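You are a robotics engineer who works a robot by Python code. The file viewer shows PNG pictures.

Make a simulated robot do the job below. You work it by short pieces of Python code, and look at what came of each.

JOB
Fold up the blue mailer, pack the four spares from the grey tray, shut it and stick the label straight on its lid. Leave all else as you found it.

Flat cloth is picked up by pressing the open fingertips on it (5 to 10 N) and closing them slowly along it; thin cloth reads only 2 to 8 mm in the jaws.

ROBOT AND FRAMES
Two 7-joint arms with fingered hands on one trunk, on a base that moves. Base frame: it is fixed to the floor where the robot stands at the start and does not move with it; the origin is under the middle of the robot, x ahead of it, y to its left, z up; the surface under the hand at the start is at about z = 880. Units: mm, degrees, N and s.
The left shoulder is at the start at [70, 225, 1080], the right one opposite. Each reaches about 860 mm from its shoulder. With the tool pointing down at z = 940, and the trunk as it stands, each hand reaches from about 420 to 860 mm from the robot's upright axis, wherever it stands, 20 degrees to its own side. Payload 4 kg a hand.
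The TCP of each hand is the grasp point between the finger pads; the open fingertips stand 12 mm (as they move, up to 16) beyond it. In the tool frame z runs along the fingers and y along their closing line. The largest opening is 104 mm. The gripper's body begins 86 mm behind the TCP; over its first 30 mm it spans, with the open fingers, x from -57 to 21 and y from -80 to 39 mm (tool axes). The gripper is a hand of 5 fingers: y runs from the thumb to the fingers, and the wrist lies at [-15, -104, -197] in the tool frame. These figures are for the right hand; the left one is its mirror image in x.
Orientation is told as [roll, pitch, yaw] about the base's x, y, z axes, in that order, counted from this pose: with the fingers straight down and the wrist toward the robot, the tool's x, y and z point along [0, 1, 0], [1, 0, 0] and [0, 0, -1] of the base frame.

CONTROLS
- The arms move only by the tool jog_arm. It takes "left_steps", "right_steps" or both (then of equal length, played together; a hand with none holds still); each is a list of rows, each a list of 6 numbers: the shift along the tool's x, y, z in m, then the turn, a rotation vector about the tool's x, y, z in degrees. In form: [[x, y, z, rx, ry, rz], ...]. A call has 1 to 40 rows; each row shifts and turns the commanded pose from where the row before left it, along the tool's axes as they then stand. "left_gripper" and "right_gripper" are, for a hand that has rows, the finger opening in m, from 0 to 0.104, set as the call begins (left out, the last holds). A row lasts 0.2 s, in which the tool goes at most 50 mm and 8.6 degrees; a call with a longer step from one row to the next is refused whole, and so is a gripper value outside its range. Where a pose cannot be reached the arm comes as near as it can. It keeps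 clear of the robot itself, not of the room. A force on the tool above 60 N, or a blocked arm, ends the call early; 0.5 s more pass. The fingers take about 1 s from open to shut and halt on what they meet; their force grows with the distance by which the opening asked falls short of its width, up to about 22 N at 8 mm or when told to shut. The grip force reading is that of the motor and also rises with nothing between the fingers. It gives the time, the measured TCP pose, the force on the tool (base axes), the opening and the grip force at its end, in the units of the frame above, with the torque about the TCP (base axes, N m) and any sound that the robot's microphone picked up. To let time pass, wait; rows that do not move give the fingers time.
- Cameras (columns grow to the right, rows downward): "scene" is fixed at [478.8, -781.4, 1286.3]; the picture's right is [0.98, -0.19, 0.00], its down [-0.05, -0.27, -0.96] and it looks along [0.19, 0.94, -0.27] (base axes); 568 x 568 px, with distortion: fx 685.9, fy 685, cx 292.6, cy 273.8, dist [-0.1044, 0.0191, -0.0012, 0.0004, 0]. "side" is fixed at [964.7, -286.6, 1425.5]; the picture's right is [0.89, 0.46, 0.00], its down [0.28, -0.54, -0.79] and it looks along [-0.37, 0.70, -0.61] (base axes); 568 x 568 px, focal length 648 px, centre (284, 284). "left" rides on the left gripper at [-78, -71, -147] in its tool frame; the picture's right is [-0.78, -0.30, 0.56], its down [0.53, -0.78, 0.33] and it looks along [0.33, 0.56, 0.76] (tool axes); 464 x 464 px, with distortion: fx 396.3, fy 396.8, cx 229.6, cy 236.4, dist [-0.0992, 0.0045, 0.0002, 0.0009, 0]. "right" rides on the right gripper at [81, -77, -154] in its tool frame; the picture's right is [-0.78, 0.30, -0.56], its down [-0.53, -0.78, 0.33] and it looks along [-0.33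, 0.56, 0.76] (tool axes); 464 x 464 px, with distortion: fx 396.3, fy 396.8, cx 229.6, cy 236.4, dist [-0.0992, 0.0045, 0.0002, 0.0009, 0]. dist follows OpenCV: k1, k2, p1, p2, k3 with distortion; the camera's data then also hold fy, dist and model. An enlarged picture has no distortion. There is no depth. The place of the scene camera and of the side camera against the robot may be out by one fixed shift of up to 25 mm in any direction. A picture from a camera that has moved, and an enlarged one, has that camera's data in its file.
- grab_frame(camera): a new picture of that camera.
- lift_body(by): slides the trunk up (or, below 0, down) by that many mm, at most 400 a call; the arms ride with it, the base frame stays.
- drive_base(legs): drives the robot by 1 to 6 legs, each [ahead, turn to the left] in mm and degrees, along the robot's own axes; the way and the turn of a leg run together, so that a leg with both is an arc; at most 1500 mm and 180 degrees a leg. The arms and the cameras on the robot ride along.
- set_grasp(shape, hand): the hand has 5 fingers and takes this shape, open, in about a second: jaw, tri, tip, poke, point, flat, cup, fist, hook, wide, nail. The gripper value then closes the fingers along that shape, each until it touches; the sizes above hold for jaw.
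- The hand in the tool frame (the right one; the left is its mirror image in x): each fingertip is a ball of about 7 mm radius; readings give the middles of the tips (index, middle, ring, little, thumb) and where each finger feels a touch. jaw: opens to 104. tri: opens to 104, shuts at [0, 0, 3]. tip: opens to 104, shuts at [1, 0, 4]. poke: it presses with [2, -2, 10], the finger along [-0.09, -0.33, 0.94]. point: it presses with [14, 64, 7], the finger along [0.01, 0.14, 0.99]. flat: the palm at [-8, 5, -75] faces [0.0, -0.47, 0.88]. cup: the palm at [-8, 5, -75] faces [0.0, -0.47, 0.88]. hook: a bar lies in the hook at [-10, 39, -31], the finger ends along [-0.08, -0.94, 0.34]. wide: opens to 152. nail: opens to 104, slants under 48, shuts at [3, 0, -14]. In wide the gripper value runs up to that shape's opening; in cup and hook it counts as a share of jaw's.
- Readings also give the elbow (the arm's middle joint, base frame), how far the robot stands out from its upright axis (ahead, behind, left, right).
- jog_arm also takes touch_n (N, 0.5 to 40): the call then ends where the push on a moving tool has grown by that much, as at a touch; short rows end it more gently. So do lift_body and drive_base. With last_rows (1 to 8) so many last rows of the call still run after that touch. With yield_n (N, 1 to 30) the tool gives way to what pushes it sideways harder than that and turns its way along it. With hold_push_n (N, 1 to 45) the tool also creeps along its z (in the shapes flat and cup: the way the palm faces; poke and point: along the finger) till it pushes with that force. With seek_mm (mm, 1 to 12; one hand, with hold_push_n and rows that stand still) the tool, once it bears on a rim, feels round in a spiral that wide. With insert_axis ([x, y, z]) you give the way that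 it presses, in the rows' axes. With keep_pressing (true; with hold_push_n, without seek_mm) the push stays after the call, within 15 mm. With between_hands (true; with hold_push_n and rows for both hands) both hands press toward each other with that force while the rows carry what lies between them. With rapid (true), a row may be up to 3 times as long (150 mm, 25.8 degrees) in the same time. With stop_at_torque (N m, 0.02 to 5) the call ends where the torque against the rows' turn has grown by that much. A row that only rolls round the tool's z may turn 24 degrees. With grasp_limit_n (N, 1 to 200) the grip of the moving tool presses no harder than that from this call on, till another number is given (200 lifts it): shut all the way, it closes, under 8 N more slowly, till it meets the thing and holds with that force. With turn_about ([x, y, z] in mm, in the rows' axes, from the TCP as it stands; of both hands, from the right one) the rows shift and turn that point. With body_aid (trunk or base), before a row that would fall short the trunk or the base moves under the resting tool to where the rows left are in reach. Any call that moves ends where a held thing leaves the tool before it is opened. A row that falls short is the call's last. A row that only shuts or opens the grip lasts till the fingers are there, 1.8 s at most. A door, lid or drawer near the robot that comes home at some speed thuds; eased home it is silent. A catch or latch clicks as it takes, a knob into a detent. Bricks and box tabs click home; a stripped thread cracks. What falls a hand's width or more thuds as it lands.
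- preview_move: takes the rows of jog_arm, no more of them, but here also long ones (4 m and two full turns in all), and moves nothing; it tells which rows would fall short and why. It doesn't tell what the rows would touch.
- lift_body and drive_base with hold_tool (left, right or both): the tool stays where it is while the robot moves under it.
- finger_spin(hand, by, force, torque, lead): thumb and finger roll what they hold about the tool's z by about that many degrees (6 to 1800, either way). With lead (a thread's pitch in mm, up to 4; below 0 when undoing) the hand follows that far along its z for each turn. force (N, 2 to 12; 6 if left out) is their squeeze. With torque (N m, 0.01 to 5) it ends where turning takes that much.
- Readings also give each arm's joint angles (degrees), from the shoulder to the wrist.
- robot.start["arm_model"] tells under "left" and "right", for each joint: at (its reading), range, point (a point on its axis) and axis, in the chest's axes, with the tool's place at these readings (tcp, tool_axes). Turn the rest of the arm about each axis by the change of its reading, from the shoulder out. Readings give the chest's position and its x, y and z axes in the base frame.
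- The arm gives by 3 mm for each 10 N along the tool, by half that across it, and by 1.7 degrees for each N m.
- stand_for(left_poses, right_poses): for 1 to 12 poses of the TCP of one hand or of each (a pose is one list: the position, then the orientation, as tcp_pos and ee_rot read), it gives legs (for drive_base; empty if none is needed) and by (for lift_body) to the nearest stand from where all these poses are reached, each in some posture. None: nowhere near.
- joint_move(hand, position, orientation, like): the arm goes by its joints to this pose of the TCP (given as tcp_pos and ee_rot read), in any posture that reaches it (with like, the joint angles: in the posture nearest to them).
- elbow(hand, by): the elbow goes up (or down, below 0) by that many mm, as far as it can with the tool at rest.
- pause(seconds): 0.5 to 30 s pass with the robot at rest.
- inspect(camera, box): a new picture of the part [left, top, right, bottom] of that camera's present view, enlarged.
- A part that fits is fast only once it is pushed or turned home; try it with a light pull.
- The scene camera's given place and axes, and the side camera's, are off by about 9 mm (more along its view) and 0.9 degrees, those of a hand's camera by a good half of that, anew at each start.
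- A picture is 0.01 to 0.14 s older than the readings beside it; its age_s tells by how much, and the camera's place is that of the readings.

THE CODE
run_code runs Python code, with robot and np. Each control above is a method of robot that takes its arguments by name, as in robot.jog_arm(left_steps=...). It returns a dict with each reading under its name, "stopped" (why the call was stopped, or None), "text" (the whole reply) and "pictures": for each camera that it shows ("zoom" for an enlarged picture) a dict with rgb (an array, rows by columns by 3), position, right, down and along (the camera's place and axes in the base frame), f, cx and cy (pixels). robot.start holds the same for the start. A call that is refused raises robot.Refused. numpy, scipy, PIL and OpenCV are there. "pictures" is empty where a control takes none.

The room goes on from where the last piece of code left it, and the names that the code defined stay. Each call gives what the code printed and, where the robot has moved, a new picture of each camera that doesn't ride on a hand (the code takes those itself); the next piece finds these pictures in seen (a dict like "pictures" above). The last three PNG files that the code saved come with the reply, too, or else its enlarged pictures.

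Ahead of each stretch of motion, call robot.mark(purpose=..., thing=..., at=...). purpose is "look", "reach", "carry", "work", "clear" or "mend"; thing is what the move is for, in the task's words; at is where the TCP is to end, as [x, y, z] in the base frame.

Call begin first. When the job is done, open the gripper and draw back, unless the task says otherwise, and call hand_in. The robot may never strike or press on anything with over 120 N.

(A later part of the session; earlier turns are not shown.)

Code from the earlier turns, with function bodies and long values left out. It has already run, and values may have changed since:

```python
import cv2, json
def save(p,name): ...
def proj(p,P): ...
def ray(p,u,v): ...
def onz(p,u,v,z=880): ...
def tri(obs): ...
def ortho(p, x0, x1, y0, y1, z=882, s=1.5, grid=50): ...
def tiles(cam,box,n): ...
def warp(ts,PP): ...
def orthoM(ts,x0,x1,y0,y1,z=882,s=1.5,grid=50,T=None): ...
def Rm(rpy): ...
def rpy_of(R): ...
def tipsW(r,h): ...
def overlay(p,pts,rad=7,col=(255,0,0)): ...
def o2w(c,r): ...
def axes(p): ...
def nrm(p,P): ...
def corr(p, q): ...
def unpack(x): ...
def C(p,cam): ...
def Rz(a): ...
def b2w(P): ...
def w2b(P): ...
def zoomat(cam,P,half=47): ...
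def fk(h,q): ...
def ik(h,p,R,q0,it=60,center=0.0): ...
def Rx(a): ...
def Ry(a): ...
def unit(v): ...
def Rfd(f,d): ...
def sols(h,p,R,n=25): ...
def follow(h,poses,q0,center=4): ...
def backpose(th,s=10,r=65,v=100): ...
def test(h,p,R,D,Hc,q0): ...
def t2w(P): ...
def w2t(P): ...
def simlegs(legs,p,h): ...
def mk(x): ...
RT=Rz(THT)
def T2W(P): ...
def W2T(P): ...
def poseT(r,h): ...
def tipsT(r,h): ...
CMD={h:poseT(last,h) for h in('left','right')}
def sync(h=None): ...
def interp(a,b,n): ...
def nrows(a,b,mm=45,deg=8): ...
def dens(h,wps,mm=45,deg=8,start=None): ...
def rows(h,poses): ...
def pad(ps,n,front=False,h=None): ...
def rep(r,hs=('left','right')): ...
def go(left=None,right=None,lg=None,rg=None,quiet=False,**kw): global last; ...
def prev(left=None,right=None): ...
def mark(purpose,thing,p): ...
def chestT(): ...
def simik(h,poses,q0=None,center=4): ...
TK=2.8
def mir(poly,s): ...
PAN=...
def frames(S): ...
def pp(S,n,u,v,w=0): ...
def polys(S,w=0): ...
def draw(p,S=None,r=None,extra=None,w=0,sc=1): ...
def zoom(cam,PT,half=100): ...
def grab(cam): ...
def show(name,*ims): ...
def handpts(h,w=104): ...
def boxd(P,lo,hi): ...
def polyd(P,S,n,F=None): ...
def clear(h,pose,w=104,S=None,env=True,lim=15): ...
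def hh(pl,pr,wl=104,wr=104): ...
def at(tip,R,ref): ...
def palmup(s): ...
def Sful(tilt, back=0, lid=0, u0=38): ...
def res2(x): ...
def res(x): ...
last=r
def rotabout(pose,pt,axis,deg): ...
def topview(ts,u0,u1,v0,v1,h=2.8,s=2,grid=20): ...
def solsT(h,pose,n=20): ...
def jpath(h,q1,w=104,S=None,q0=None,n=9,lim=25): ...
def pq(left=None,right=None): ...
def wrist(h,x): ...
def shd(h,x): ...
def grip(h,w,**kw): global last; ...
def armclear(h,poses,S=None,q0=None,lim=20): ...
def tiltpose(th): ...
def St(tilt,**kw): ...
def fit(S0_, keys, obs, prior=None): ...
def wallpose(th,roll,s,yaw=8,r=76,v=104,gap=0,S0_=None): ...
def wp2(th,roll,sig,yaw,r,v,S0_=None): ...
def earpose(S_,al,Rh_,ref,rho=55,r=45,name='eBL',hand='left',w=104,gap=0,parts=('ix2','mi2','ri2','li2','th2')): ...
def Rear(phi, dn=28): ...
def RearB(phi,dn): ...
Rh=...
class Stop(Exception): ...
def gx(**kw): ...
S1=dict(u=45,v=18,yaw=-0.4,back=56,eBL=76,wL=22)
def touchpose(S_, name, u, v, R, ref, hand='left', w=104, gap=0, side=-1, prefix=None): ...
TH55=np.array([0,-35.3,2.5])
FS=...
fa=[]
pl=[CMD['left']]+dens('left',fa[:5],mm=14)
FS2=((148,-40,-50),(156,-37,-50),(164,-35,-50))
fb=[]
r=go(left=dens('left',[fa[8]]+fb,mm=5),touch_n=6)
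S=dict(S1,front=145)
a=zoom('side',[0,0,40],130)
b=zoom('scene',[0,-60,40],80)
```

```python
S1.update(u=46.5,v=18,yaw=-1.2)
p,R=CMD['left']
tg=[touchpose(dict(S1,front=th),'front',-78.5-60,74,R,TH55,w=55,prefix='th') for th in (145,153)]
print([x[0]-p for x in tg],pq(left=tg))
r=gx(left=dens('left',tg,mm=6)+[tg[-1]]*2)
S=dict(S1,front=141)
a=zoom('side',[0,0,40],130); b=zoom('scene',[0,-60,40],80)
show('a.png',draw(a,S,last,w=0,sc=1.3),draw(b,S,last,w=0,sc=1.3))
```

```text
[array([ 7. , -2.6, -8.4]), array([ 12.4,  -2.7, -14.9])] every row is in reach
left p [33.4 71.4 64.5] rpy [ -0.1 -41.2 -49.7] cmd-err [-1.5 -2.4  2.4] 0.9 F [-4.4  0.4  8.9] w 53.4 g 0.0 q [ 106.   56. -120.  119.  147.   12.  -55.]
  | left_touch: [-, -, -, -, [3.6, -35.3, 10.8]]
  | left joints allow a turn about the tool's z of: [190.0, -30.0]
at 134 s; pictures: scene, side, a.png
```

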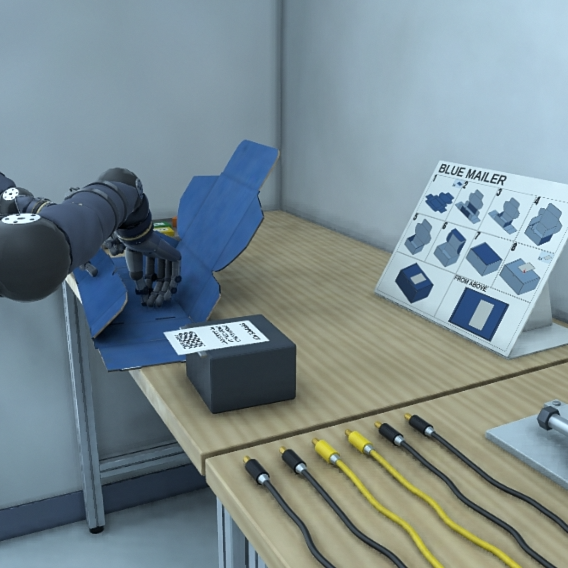

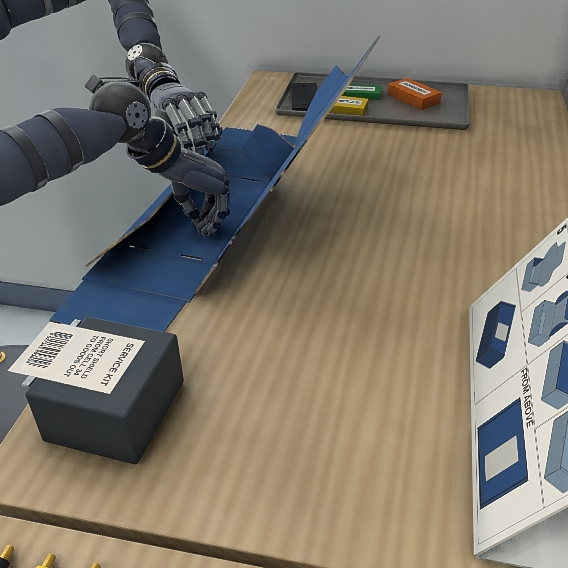

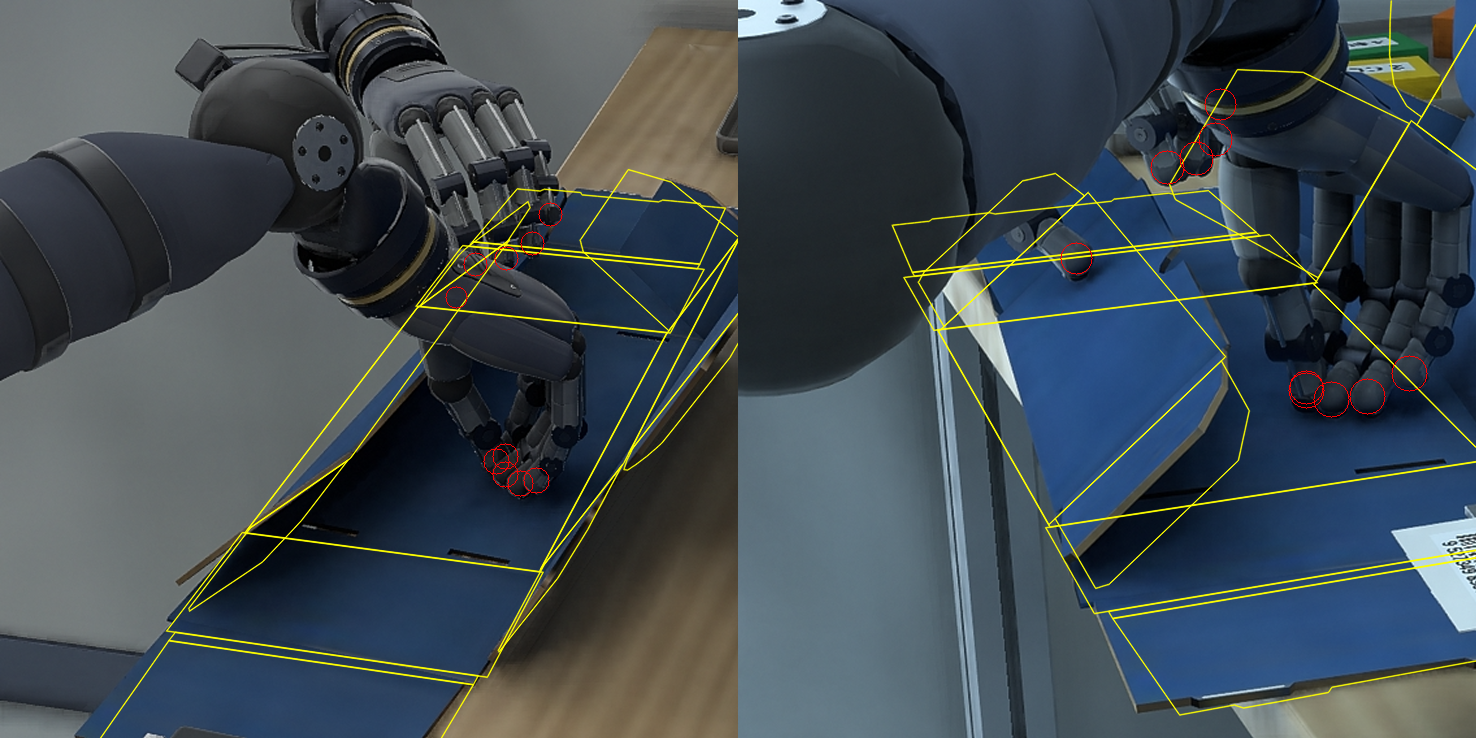

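```python
S1.update(u=51,v=18,yaw=-5)
p,R=CMD['left']
tg=[touchpose(dict(S1,front=th),'front',-78.5-62,74,Rm([0,pit,-50]),TH55,w=55,prefix='th',gap=g_) for th,pit,g_ in ((125,-40,0),(100,-38,0),(80,-36,0),(68,-34,4))]
pl=dens('left',tg,mm=22); print([shd('left',x) for x in pl],pq(left=pl))
mark('clear','front wall of the mailer',pl[-1][0])
r=gx(left=pl); rep(r,['right'])
S=dict(S1,front=73)
a=zoom('side',[30,0,60],170); b=zoom('scene',[40,0,80],120)
show('a.png',draw(a,S,last,w=0,sc=1.3),draw(b,S,last,w=0,sc=1.3))
show('b.png',topview([a],-150,150,-310,330))
```

```text
[354, 348, 335, 323, 304, 291] every row is in reach
left p [-38.2  78.4  76. ] rpy [ -0.  -33.4 -49.9] cmd-err [-0.3 -1.9  0.1] 0.6 F [ 0.6 -0.1 -0.1] w 55.1 g 0.1 q [ 133.   53. -144.  134.  160.   18.  -56.]
  | left joints allow a turn about the tool's z of: [210.0, 0.0]
right p [ 77.3 -27.8  13.8] rpy [ 4.5  4.1 38.1] cmd-err [ 6.3  2.2 16.8] 1.4 F [-0.6  0.1  5.3] w 0.0 g 21.7 q [  89.   29.  -86.   90. -100.   62. -153.]
  | left joints allow a turn about the tool's z of: [210.0, 0.0]
at 139 s; pictures: scene, side, a.png, b.png
```

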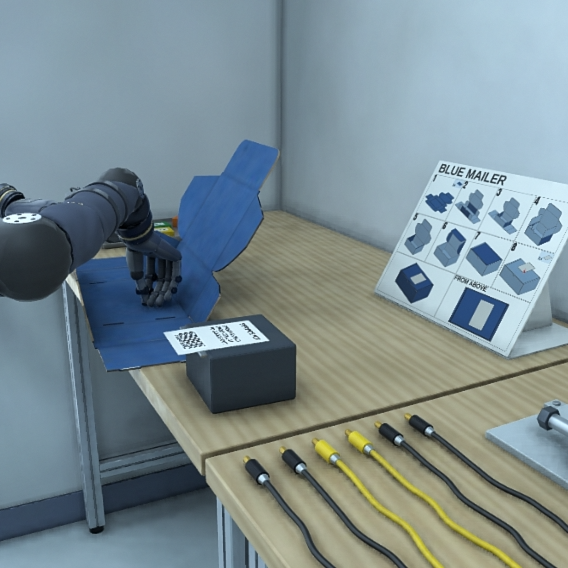

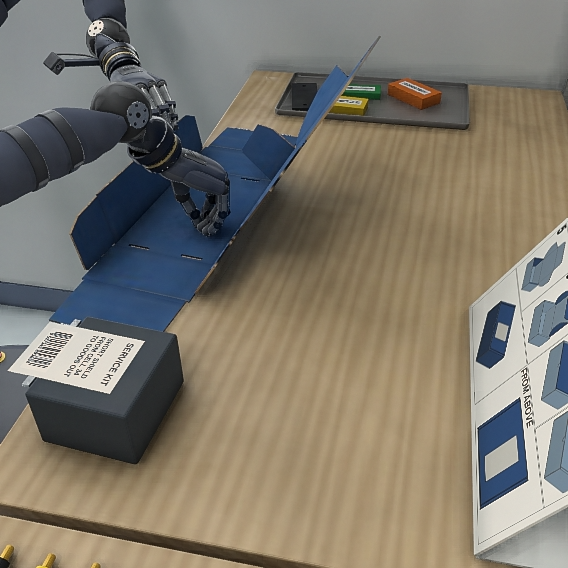

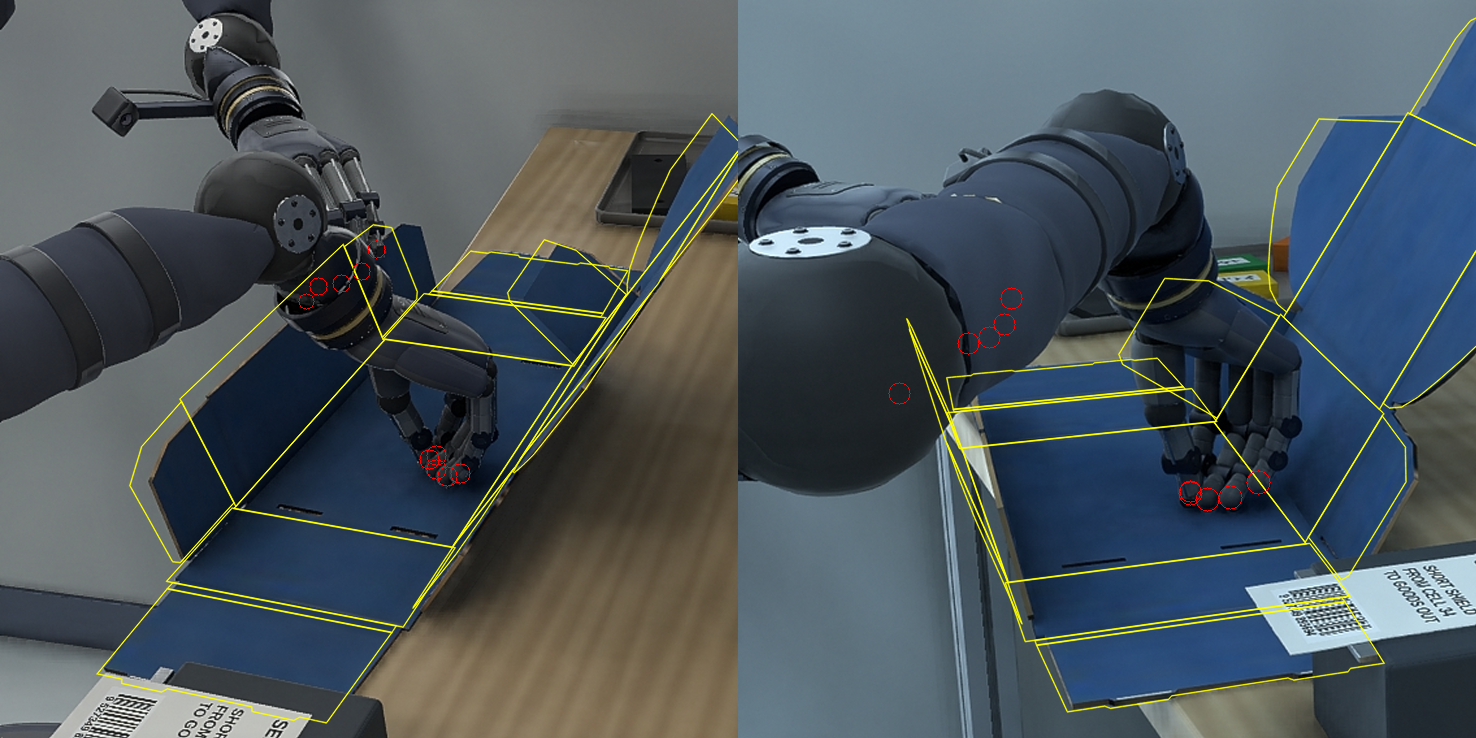

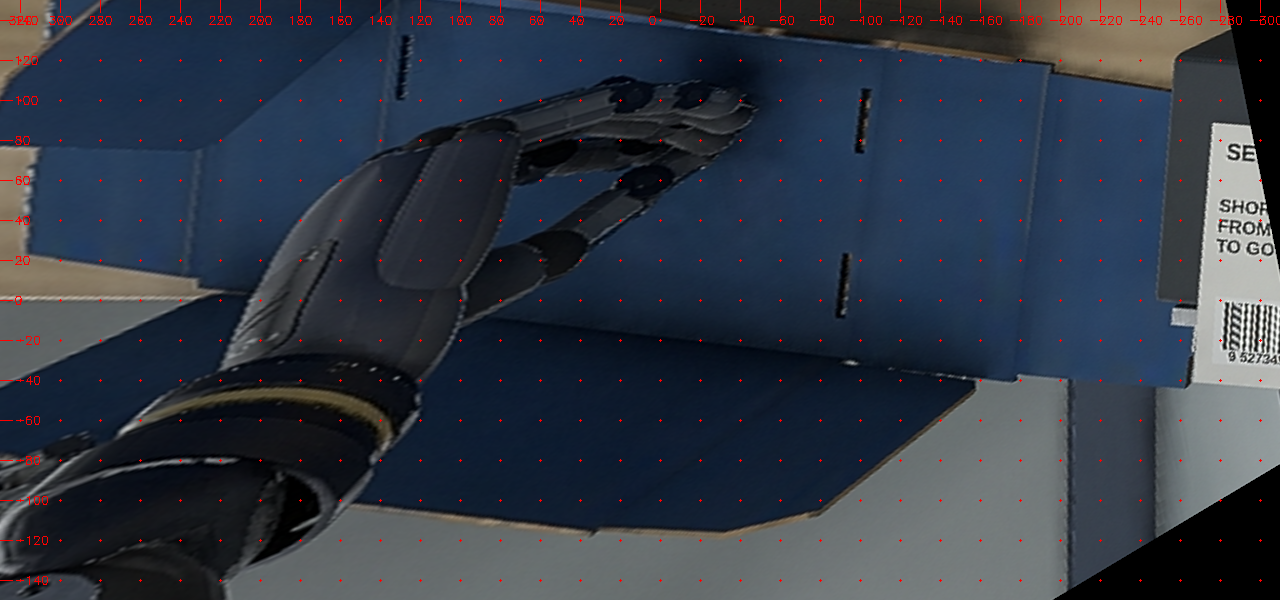

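```python
S1=dict(u=58.5,v=22,yaw=-6.7,front=79,back=56,eBL=76,wL=22,eFR=-8)
show('a.png',draw(a,S1,last,w=0,sc=1.3),draw(b,S1,last,w=0,sc=1.3))
def panelR(S_,name,zdir,ydir):
    # tool z and y given in the panel's flat coordinates
    Rb=frames(S_)[name][0]; z=Rb@unit(zdir); y=Rb@np.array(ydir,float); y=unit(y-z*(y@z)); return np.array([np.cross(y,z),y,z]).T
def earpinch(S_,rho=42,r=62,twist=0,name='eFL'):
    sv=1 if name[-1]=='L' else -1; su=1 if name[1]=='B' else -1
    R=panelR(S_,name,[-su,0,0],[0,0,1]); R=R@Rz(twist)
    return (pp(S_,name,su*(78.4+r+3.5),sv*(119.2+rho),0),R)
G0=earpinch(S1,twist=15); Gpre=(G0[0]-G0[1][:,2]*62,G0[1]); print(G0[0],rpy_of(G0[1]),clear('left',G0,w=30,S=S1,lim=12))
sync('left'); p,R=CMD['left']
Lup=(p+[-2,8,55],R); print(pq(left=dens('left',[Lup])))
o=simik('left',[Lup]); q0=o[-1][0]
for q,m,el in solsT('left',Gpre,25)[:7]: print(q.round(),round(m),el.round())
```

```text
[-13.  192.7  65.6] [  2.9 -10.6 -22. ] {'eFL': (11, 'ix2')}
left hand would fall short: row 2 (row 2: joint 3, 5 at its end (1 is at the shoulder); short by 19.0 mm and 0.0 degrees; another posture of the arm reaches the last pose; with body_aid the robot looks for a place from which the r
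left ik maxerr 7.0 min margin 0 end q [ 145.   54. -147.  133.  164.   10.  -53.] min elbow h 356
[  76.   62.  -52.  130. -113.   80. -139.] 14 [-273.  506.  173.]
[ -21.  129.   30.  130. -102.   36. -123.] 14 [-348.  472.  396.]
[ -38.  118.   52.  130. -105.   51. -128.] 14 [-327.  506.  326.]
[ 69.  59. -44. 130.  66. -85.  39.] 14 [-265.  498.  150.]
[-32. 121.  45. 130.  76. -47.  53.] 14 [-333.  499.  346.]
[ 122.   66. -105.  130.   73.  -60.   49.] 14 [-311.  517.  277.]
at 139 s; pictures: scene, side, a.png
```

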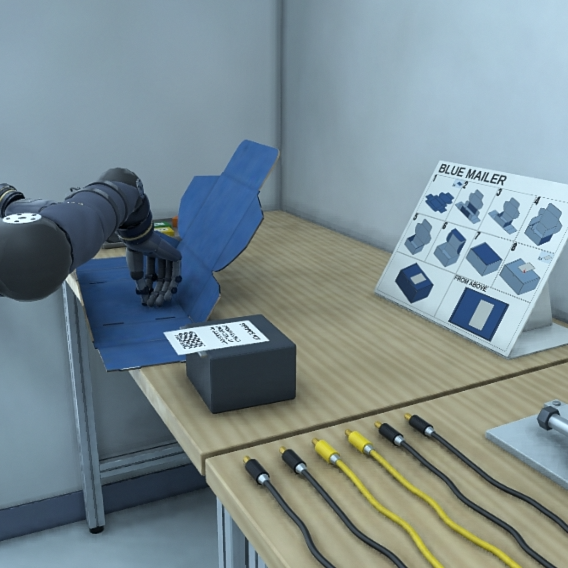

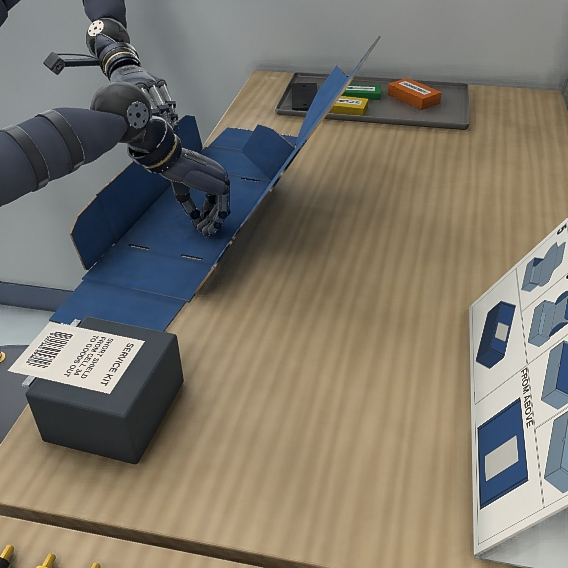

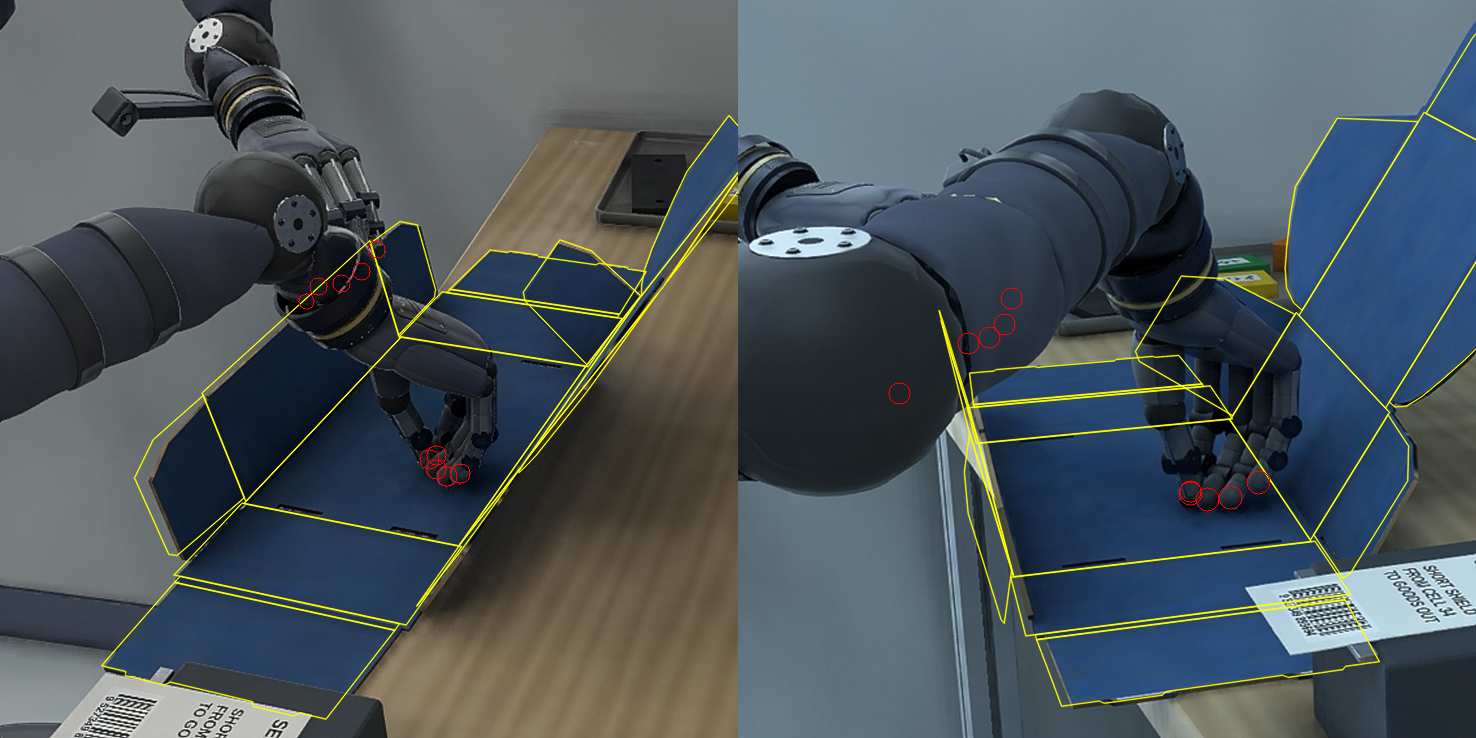

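```python
S1=dict(u=59,v=20,yaw=-6.5,front=79.5,back=56,eBL=76,wL=22)
G0=earpinch(S1,twist=12); Gpre=(G0[0]-G0[1][:,2]*62,G0[1])
c,Rc=chestT()
q1,e,m,P=ik('left',Rc.T@(Gpre[0]-c),Rc.T@Gpre[1],[100,63,-82,130,69,-70,45]); print(q1.round(),e)
jpath('left',q1,w=55,S=S1,lim=30)
for dv,dh,pit,yaw in ((20,50,-42,-55),(25,55,-45,-60),(10,50,-45,-50),(30,50,-40,-62)):
    x=(p+[0,dv,dh],Rm([0,pit,yaw])); print(dv,dh,pit,yaw,clear('left',x,w=55,S=S1,lim=25),pq(left=dens('left',[x])))
```

```text
[101.  65. -81. 130.  70. -71.  50.] 1.9118132685880877e-06
    [-38.  78.  76.] elb [-279.  480.  330.] {'front': (4, 'ix2')}
    [-75.  44.  91.] elb [-275.  484.  317.] {'front': (16, 'ri2')}
    [-107.   31.   97.] elb [-273.  488.  303.] {}
    [-126.   34.   95.] elb [-272.  492.  291.] {}
    [-129.   50.   90.] elb [-273.  497.  278.] {}
    [-116.   74.   86.] elb [-275.  501.  266.] {'front': (28, 'li2')}
    [-90. 106.  89.] elb [-278.  505.  255.] {'front': (13, 'ri2')}
    [-57. 145. 102.] elb [-283.  509.  244.] {'front': (11, 'mi2'), 'eFL': (18, 'ri2')}
    [-24. 192. 127.] elb [-288.  514.  234.] {}
20 50 -42 -55 {'front': (25, 'th2')} every row is in reach
25 55 -45 -60 {} every row is in reach
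10 50 -45 -50 {'front': (24, 'th2')} every row is in reach
30 50 -40 -62 {'front': (25, 'th2')} every row is in reach
at 139 s; pictures: scene, side
```

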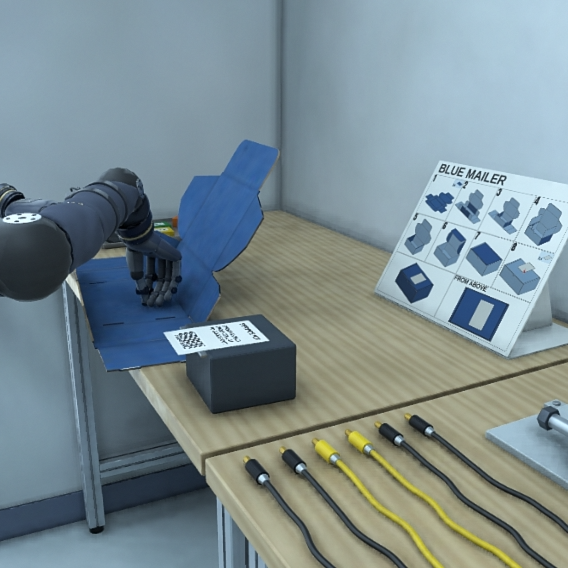

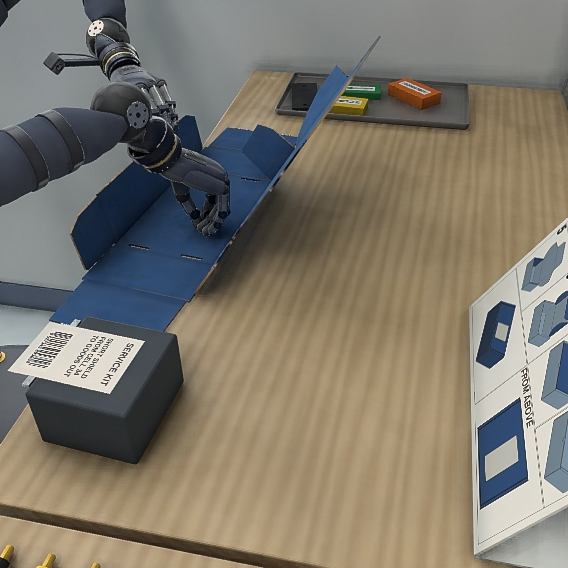

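```python
def jmove(h,pose,like):
    global last
    r=robot.joint_move(hand=h,position=[float(v) for v in T2W(pose[0])],orientation=[float(v) for v in rpy_of(RT@pose[1])],like=[float(v) for v in like]); last=r
    CMD[h]=(np.asarray(pose[0],float),pose[1]); rep(r,[h]); return r
mark('reach','front-left ear of the mailer',G0[0])
x=(p+[0,25,55],Rm([0,-45,-60]))
r=gx(left=dens('left',[x]),lg=36)
Gpre=(G0[0]-G0[1][:,2]*66,G0[1])
r=jmove('left',Gpre,q1)
if not r['stopped']:
    r=gx(left=dens('left',[G0],mm=22))
rep(last,['right'])
a=zoom('side',[0,130,60],100); g=grab('left')
show('a.png',draw(a,S1,last,w=0,sc=1.3),draw(g,S1,last,w=0,sc=1.5))
```

```text
left p [-39.8 104.1 131. ] rpy [ -0.3 -45.  -59.8] cmd-err [-1.6  0.8  0. ] 0.2 F [ 0.1 -0.   0.2] w 37.2 g 0.0 q [ 102.   74. -104.  128.  148.   -7.  -57.]
  | left joints allow a turn about the tool's z of: [190.0, 0.0]
left p [-24.2 191.3 130.4] rpy [  2.2 -10.1 -18.8] cmd-err [ 0.4 -0.5 -0.2] 0.2 F [0.4 0.2 0. ] w 36.6 g 0.3 q [ 98.  65. -77. 130.  70. -73.  49.]
left p [-12.3 188.9  64.7] rpy [  2.2 -10.  -18.8] cmd-err [ 0.3 -1.5 -1. ] 0.3 F [ 0.  -0.2  0.3] w 36.6 g 0.0 q [ 89.  65. -81. 131.  58. -67.  52.]
  | left joints allow a turn about the tool's z of: [220.0, -120.0]
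right p [ 77.2 -27.3  13.8] rpy [ 4.5  4.1 38.1] cmd-err [ 6.2  2.7 16.8] 1.4 F [-0.5 -1.3  6.3] w 0.0 g 22.3 q [  89.   29.  -86.   90. -101.   61. -153.]
  | left joints allow a turn about the tool's z of: [220.0, -120.0]
at 143 s; pictures: scene, side, a.png
```

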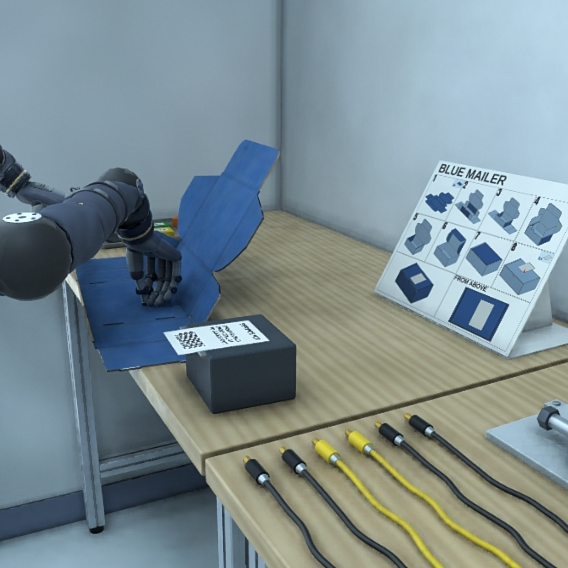

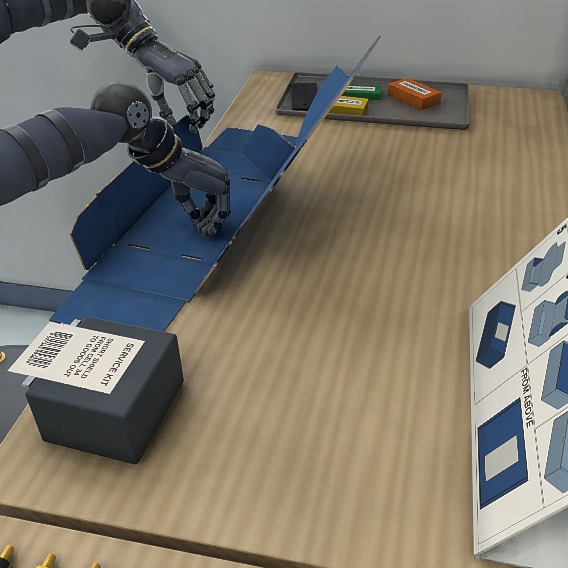

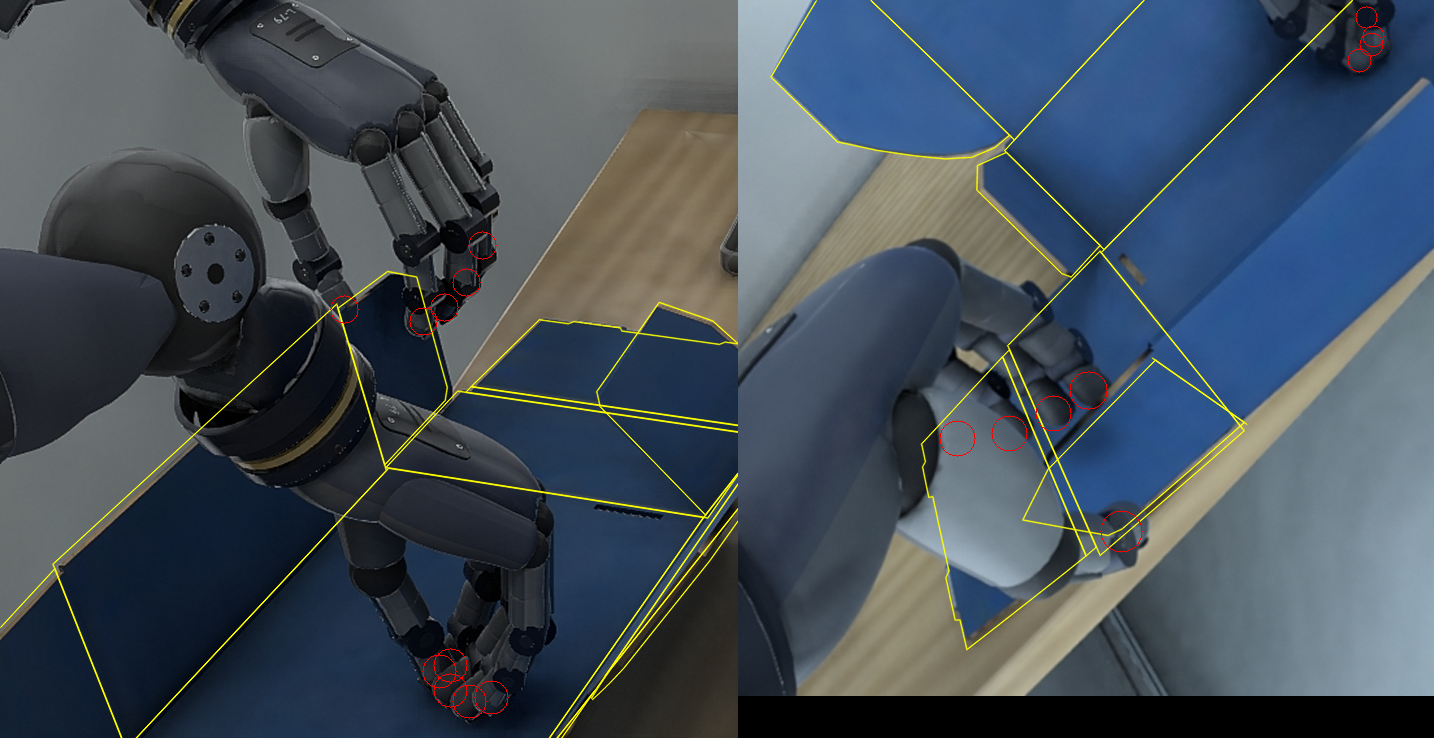

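```python
a=grab('scene'); b=grab('side'); l=grab('left'); r_=grab('right')
print(type(a), a.keys() if hasattr(a,'keys') else '')
za=zoom('scene',[60,20,30],130); zb=zoom('side',[60,20,30],220)
show('a.png',draw(za,S1,last),draw(zb,S1,last))
show('b.png',draw(l,S1,last),draw(r_,S1,last))
show('c.png',draw(a),draw(b))
```

```text
<class 'dict'> dict_keys(['position', 'right', 'down', 'along', 'f', 'cx', 'cy', 'fy', 'dist', 'model', 'age_s', 'rgb'])
at 143 s; pictures: a.png, b.png, c.png
```

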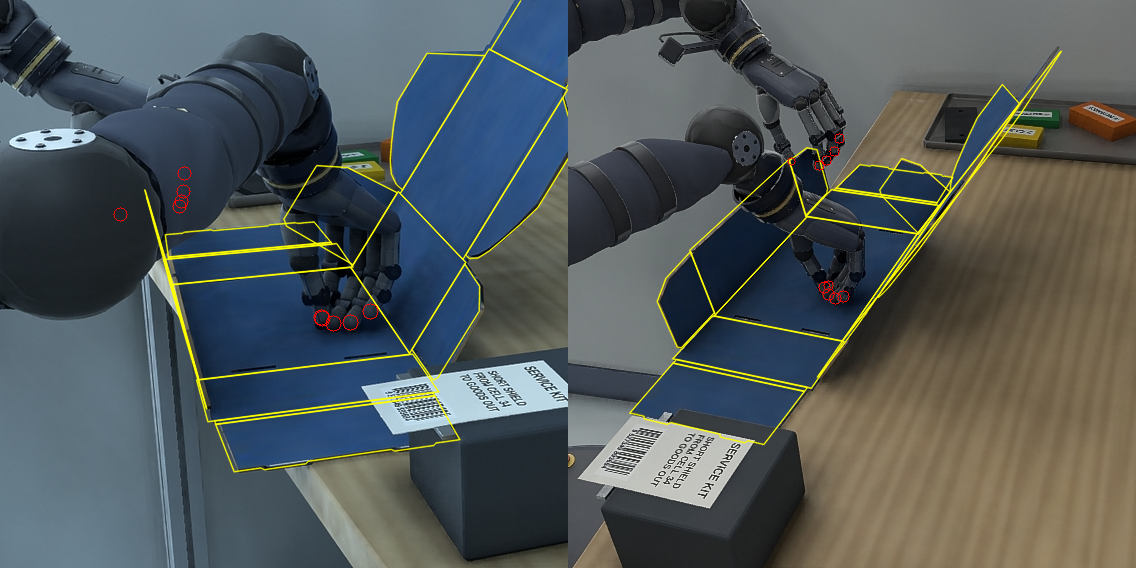

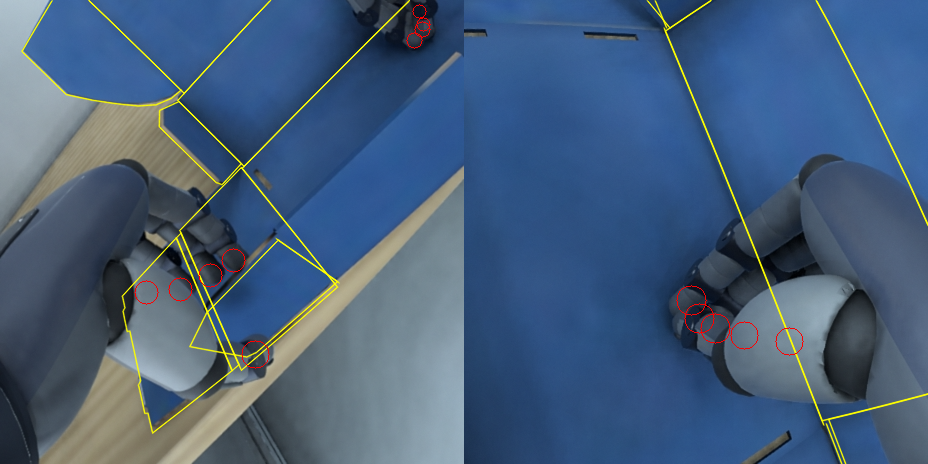

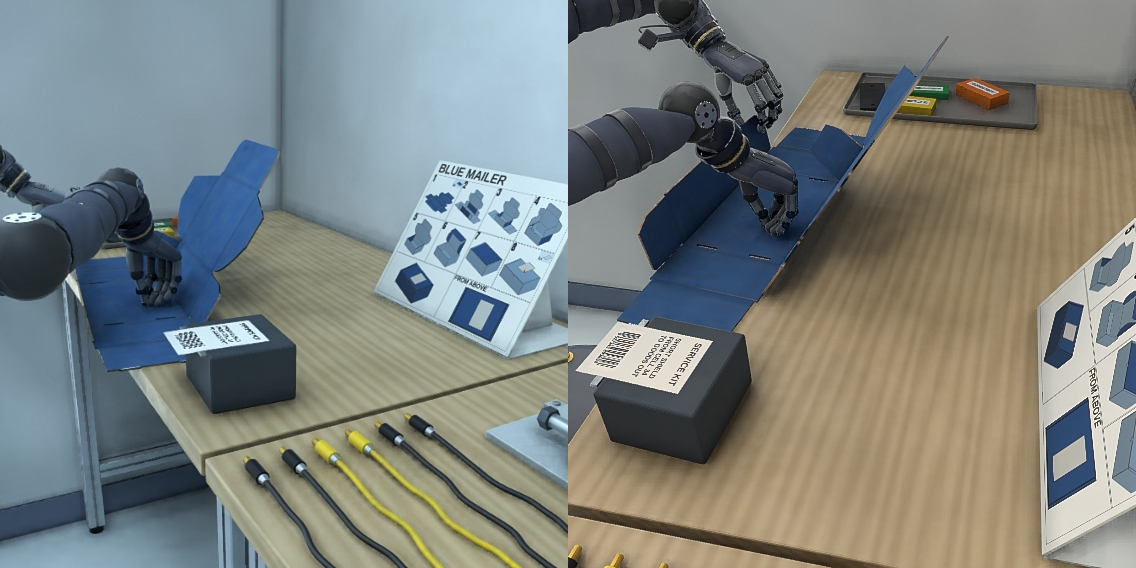

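```python
sync('right')
S2=dict(S1,u=45,v=22,yaw=0)
print('left corner',pp(S2,'inL',-72.5,292).round(),pp(S2,'inL',-73,270).round(),'right',pp(S2,'inR',-72.5,-292).round())
G1=earpinch(S2,twist=12)
print(G1[0].round(),rpy_of(G1[1]).round())
PinR=(np.array([58,-36,14.]),Rh)
print('right clear',clear('right',PinR,0,S2,lim=25))
for tw1 in (12,0,-12):
  arc=[earpinch(dict(S2,eFL=a),twist=12+(tw1-12)*a/160) for a in np.arange(0,161,8)]
  o=simik('left',[G1]+arc)
  for a,x in list(zip(np.arange(0,161,8),arc))[12::2]:
    print(tw1,a,x[0].round(),rpy_of(x[1]).round(),shd('left',x),hh(x,PinR,3,0),{k:v for k,v in clear('left',x,3,dict(S2,eFL=a),lim=8).items()})
arc=[earpinch(dict(S2,eFL=a),twist=12) for a in np.arange(0,161,7.5)]
print(pq(left=dens('left',[G1])+arc))
print(armclear('left',arc,S2))
```

```text
left corner [-28. 314.   1.] [-28. 292.   1.] right [ -28. -270.    1.]
[-45. 183.  66.] [  2. -10. -12.]
right clear {'table': (1, 'mi2'), 'base': (-2, 'mi2')}
left ik maxerr 0.0 min margin 6 end q [ 101.   27.  -92.   85.  125. -102. -111.] min elbow h 197
12 96 [ -4. 137.  73.] [  10.    3. -108.] 453 (93, 'ri0', 'cam0') {'eFL': (-2, 'ix2')}
12 112 [ -7. 125.  73.] [   9.    6. -124.] 475 (77, 'ri0', 'cam0') {'eFL': (-2, 'ix2')}
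12 128 [-13. 115.  72.] [   7.    8. -140.] 490 (59, 'li0', 'cam0') {'front': (1, 'ix1'), 'eFL': (-2, 'ix2')}
12 144 [-21. 107.  70.] [   4.   10. -156.] 499 (47, 'li0', 'cam0') {'front': (-6, 'ix1'), 'eFL': (-2, 'ix2')}
12 160 [-31. 102.  68.] [   1.   10. -172.] 500 (42, 'p30', 'cam0') {'front': (-9, 'mi2'), 'eFL': (-2, 'ix2')}
left ik maxerr 0.0 min margin 6 end q [  97.   30.  -86.   87.  123.  -99. -100.] min elbow h 196
0 96 [ -4. 137.  73.] [  10.    2. -101.] 441 (94, 'mi0', 'cam0') {'eFL': (-1, 'ix2')}
0 112 [ -7. 125.  73.] [   9.    5. -115.] 463 (79, 'ri0', 'cam0') {'eFL': (-1, 'ix2')}
0 128 [-13. 115.  72.] [   8.    7. -130.] 479 (64, 'li0', 'cam0') {'front': (2, 'ix1'), 'eFL': (-1, 'ix2')}
0 144 [-21. 107.  70.] [   6.    9. -145.] 489 (48, 'li0', 'cam0') {'front': (-6, 'ix1'), 'eFL': (-1, 'ix2')}
0 160 [-31. 102.  68.] [   4.   10. -160.] 493 (42, 'p30', 'cam0') {'front': (-9, 'ix2'), 'eFL': (0, 'ix2')}
left ik maxerr 0.0 min margin 6 end q [ 93.  33. -81.  90. 121. -95. -89.] min elbow h 195
-12 96 [ -4. 137.  73.] [ 10.   1. -94.] 429 (94, 'mi0', 'cam0') {'eFL': (-1, 'mi2')}
-12 112 [ -7. 125.  73.] [  10.    3. -107.] 449 (82, 'ri0', 'cam0') {'eFL': (-2, 'ri2')}
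-12 128 [-13. 115.  72.] [   9.    5. -120.] 465 (67, 'ri0', 'cam0') {'front': (4, 'ix1'), 'eFL': (-3, 'ri2')}
-12 144 [-21. 107.  70.] [   8.    7. -134.] 476 (52, 'li0', 'cam0') {'front': (-5, 'ix1'), 'eFL': (-4, 'ri2')}
-12 160 [-31. 102.  68.] [   6.    9. -148.] 482 (43, 'li0', 'cam0') {'front': (-9, 'ix2'), 'eFL': (-5, 'ri2')}
every row is in reach
{}
at 143 s; pictures: scene, side
```

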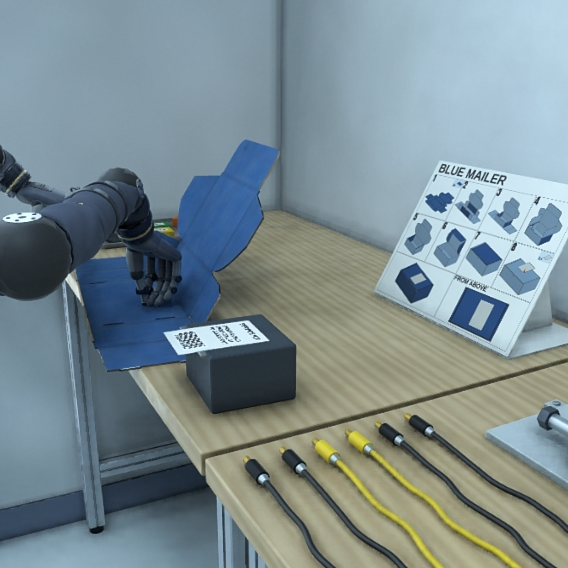

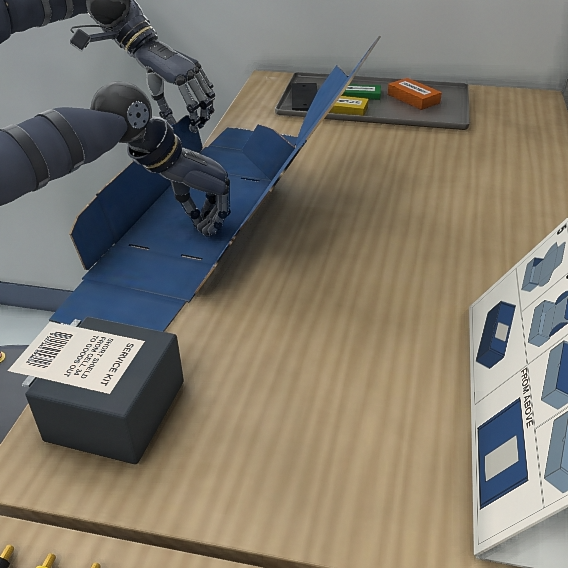

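```python
mark('reach','front-left ear of the blue mailer',G0[0])
r=grip('left',0,grasp_limit_n=200)
print([l for l in r['text'].split('\n') if 'touch' in l])
if r['left_gripper_width']<8 and r['left_grip_force']>10:
    sync('right'); p,R=CMD['right']
    mark('carry','blue mailer',G1[0])
    r=go(right=[(p+[0,0,9],Rh)])
    if r['stopped']: sync('right'); print('stop on lift'); print(poseT(last,'right')[0])
    if poseT(last,'right')[0][2]>16.5:
        pL=dens('left',[G1],mm=9,deg=2); n=len(pL)
        pR=interp(CMD['right'],(np.array([58,-36,19.]),Rh),n)
        gx(left=pL,right=pR)
za=zoom('scene',[60,20,30],130); zb=zoom('side',[60,20,30],220); l=grab('left'); r_=grab('right')
show('a.png',draw(za,S2,last),draw(zb,S2,last))
show('b.png',draw(l,S2,last),draw(r_,S2,last))
```

```text
left p [-12.2 191.   65.2] rpy [  2.2 -10.3 -18.6] cmd-err [ 0.4  0.6 -0.5] 0.1 F [0.7 1.7 0.5] w 0.0 g 21.7 q [ 89.  65. -81. 131.  58. -67.  52.]
  | left_touch: [[-7.0, 1.1, 4.8], [9.5, -2.4, 3.2], [26.5, -5.3, 0.3], -, [0.3, -3.1, 2.1]]
  | left joints allow a turn about the tool's z of: [220.0, -120.0]
['left_touch: [[-7.0, 1.1, 4.8], [9.5, -2.4, 3.2], [26.5, -5.3, 0.3], -, [0.3, -3.1, 2.1]]']
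right p [ 76.4 -29.8  19.9] rpy [ 4.5  5.9 38.2] cmd-err [-0.8 -2.4 -2.8] 0.4 F [0.5 0.3 0. ] w 0.0 g 21.7 q [  90.   28.  -86.   88.  -99.   64. -154.]
  | left_touch: [[-7.1, 1.4, 3.6], [10.5, -2.4, 2.6], [26.7, -6.0, 1.0], -, [-0.9, -2.5, 1.5]]
  | right joints allow a turn about the tool's z of: [140.0, -10.0]
left p [-45.3 182.1  65. ] rpy [  2.2 -10.3 -12.1] cmd-err [ 0.1 -1.1 -0.7] 0.1 F [-0.1  0.   0.8] w 0.0 g 22.2 q [ 90.  64. -80. 138.  54. -77.  65.]
right p [ 58.4 -37.3  16.6] rpy [ 4.5  5.9 38.1] cmd-err [ 0.4 -1.3 -2.4] 0.5 F [ 0.4  0.3 -0.1] w 0.0 g 22.3 q [  90.   31.  -86.   94. -100.   64. -152.]
  | left_touch: [[-7.3, 1.2, 5.6], [10.0, -2.3, 3.5], [25.8, -4.7, 1.0], -, [-1.0, -3.5, 2.1]]
  | left joints allow a turn about the tool's z of: [230.0, -100.0]
  | right joints allow a turn about the tool's z of: [150.0, -10.0]
at 149 s; pictures: scene, side, a.png, b.png
```

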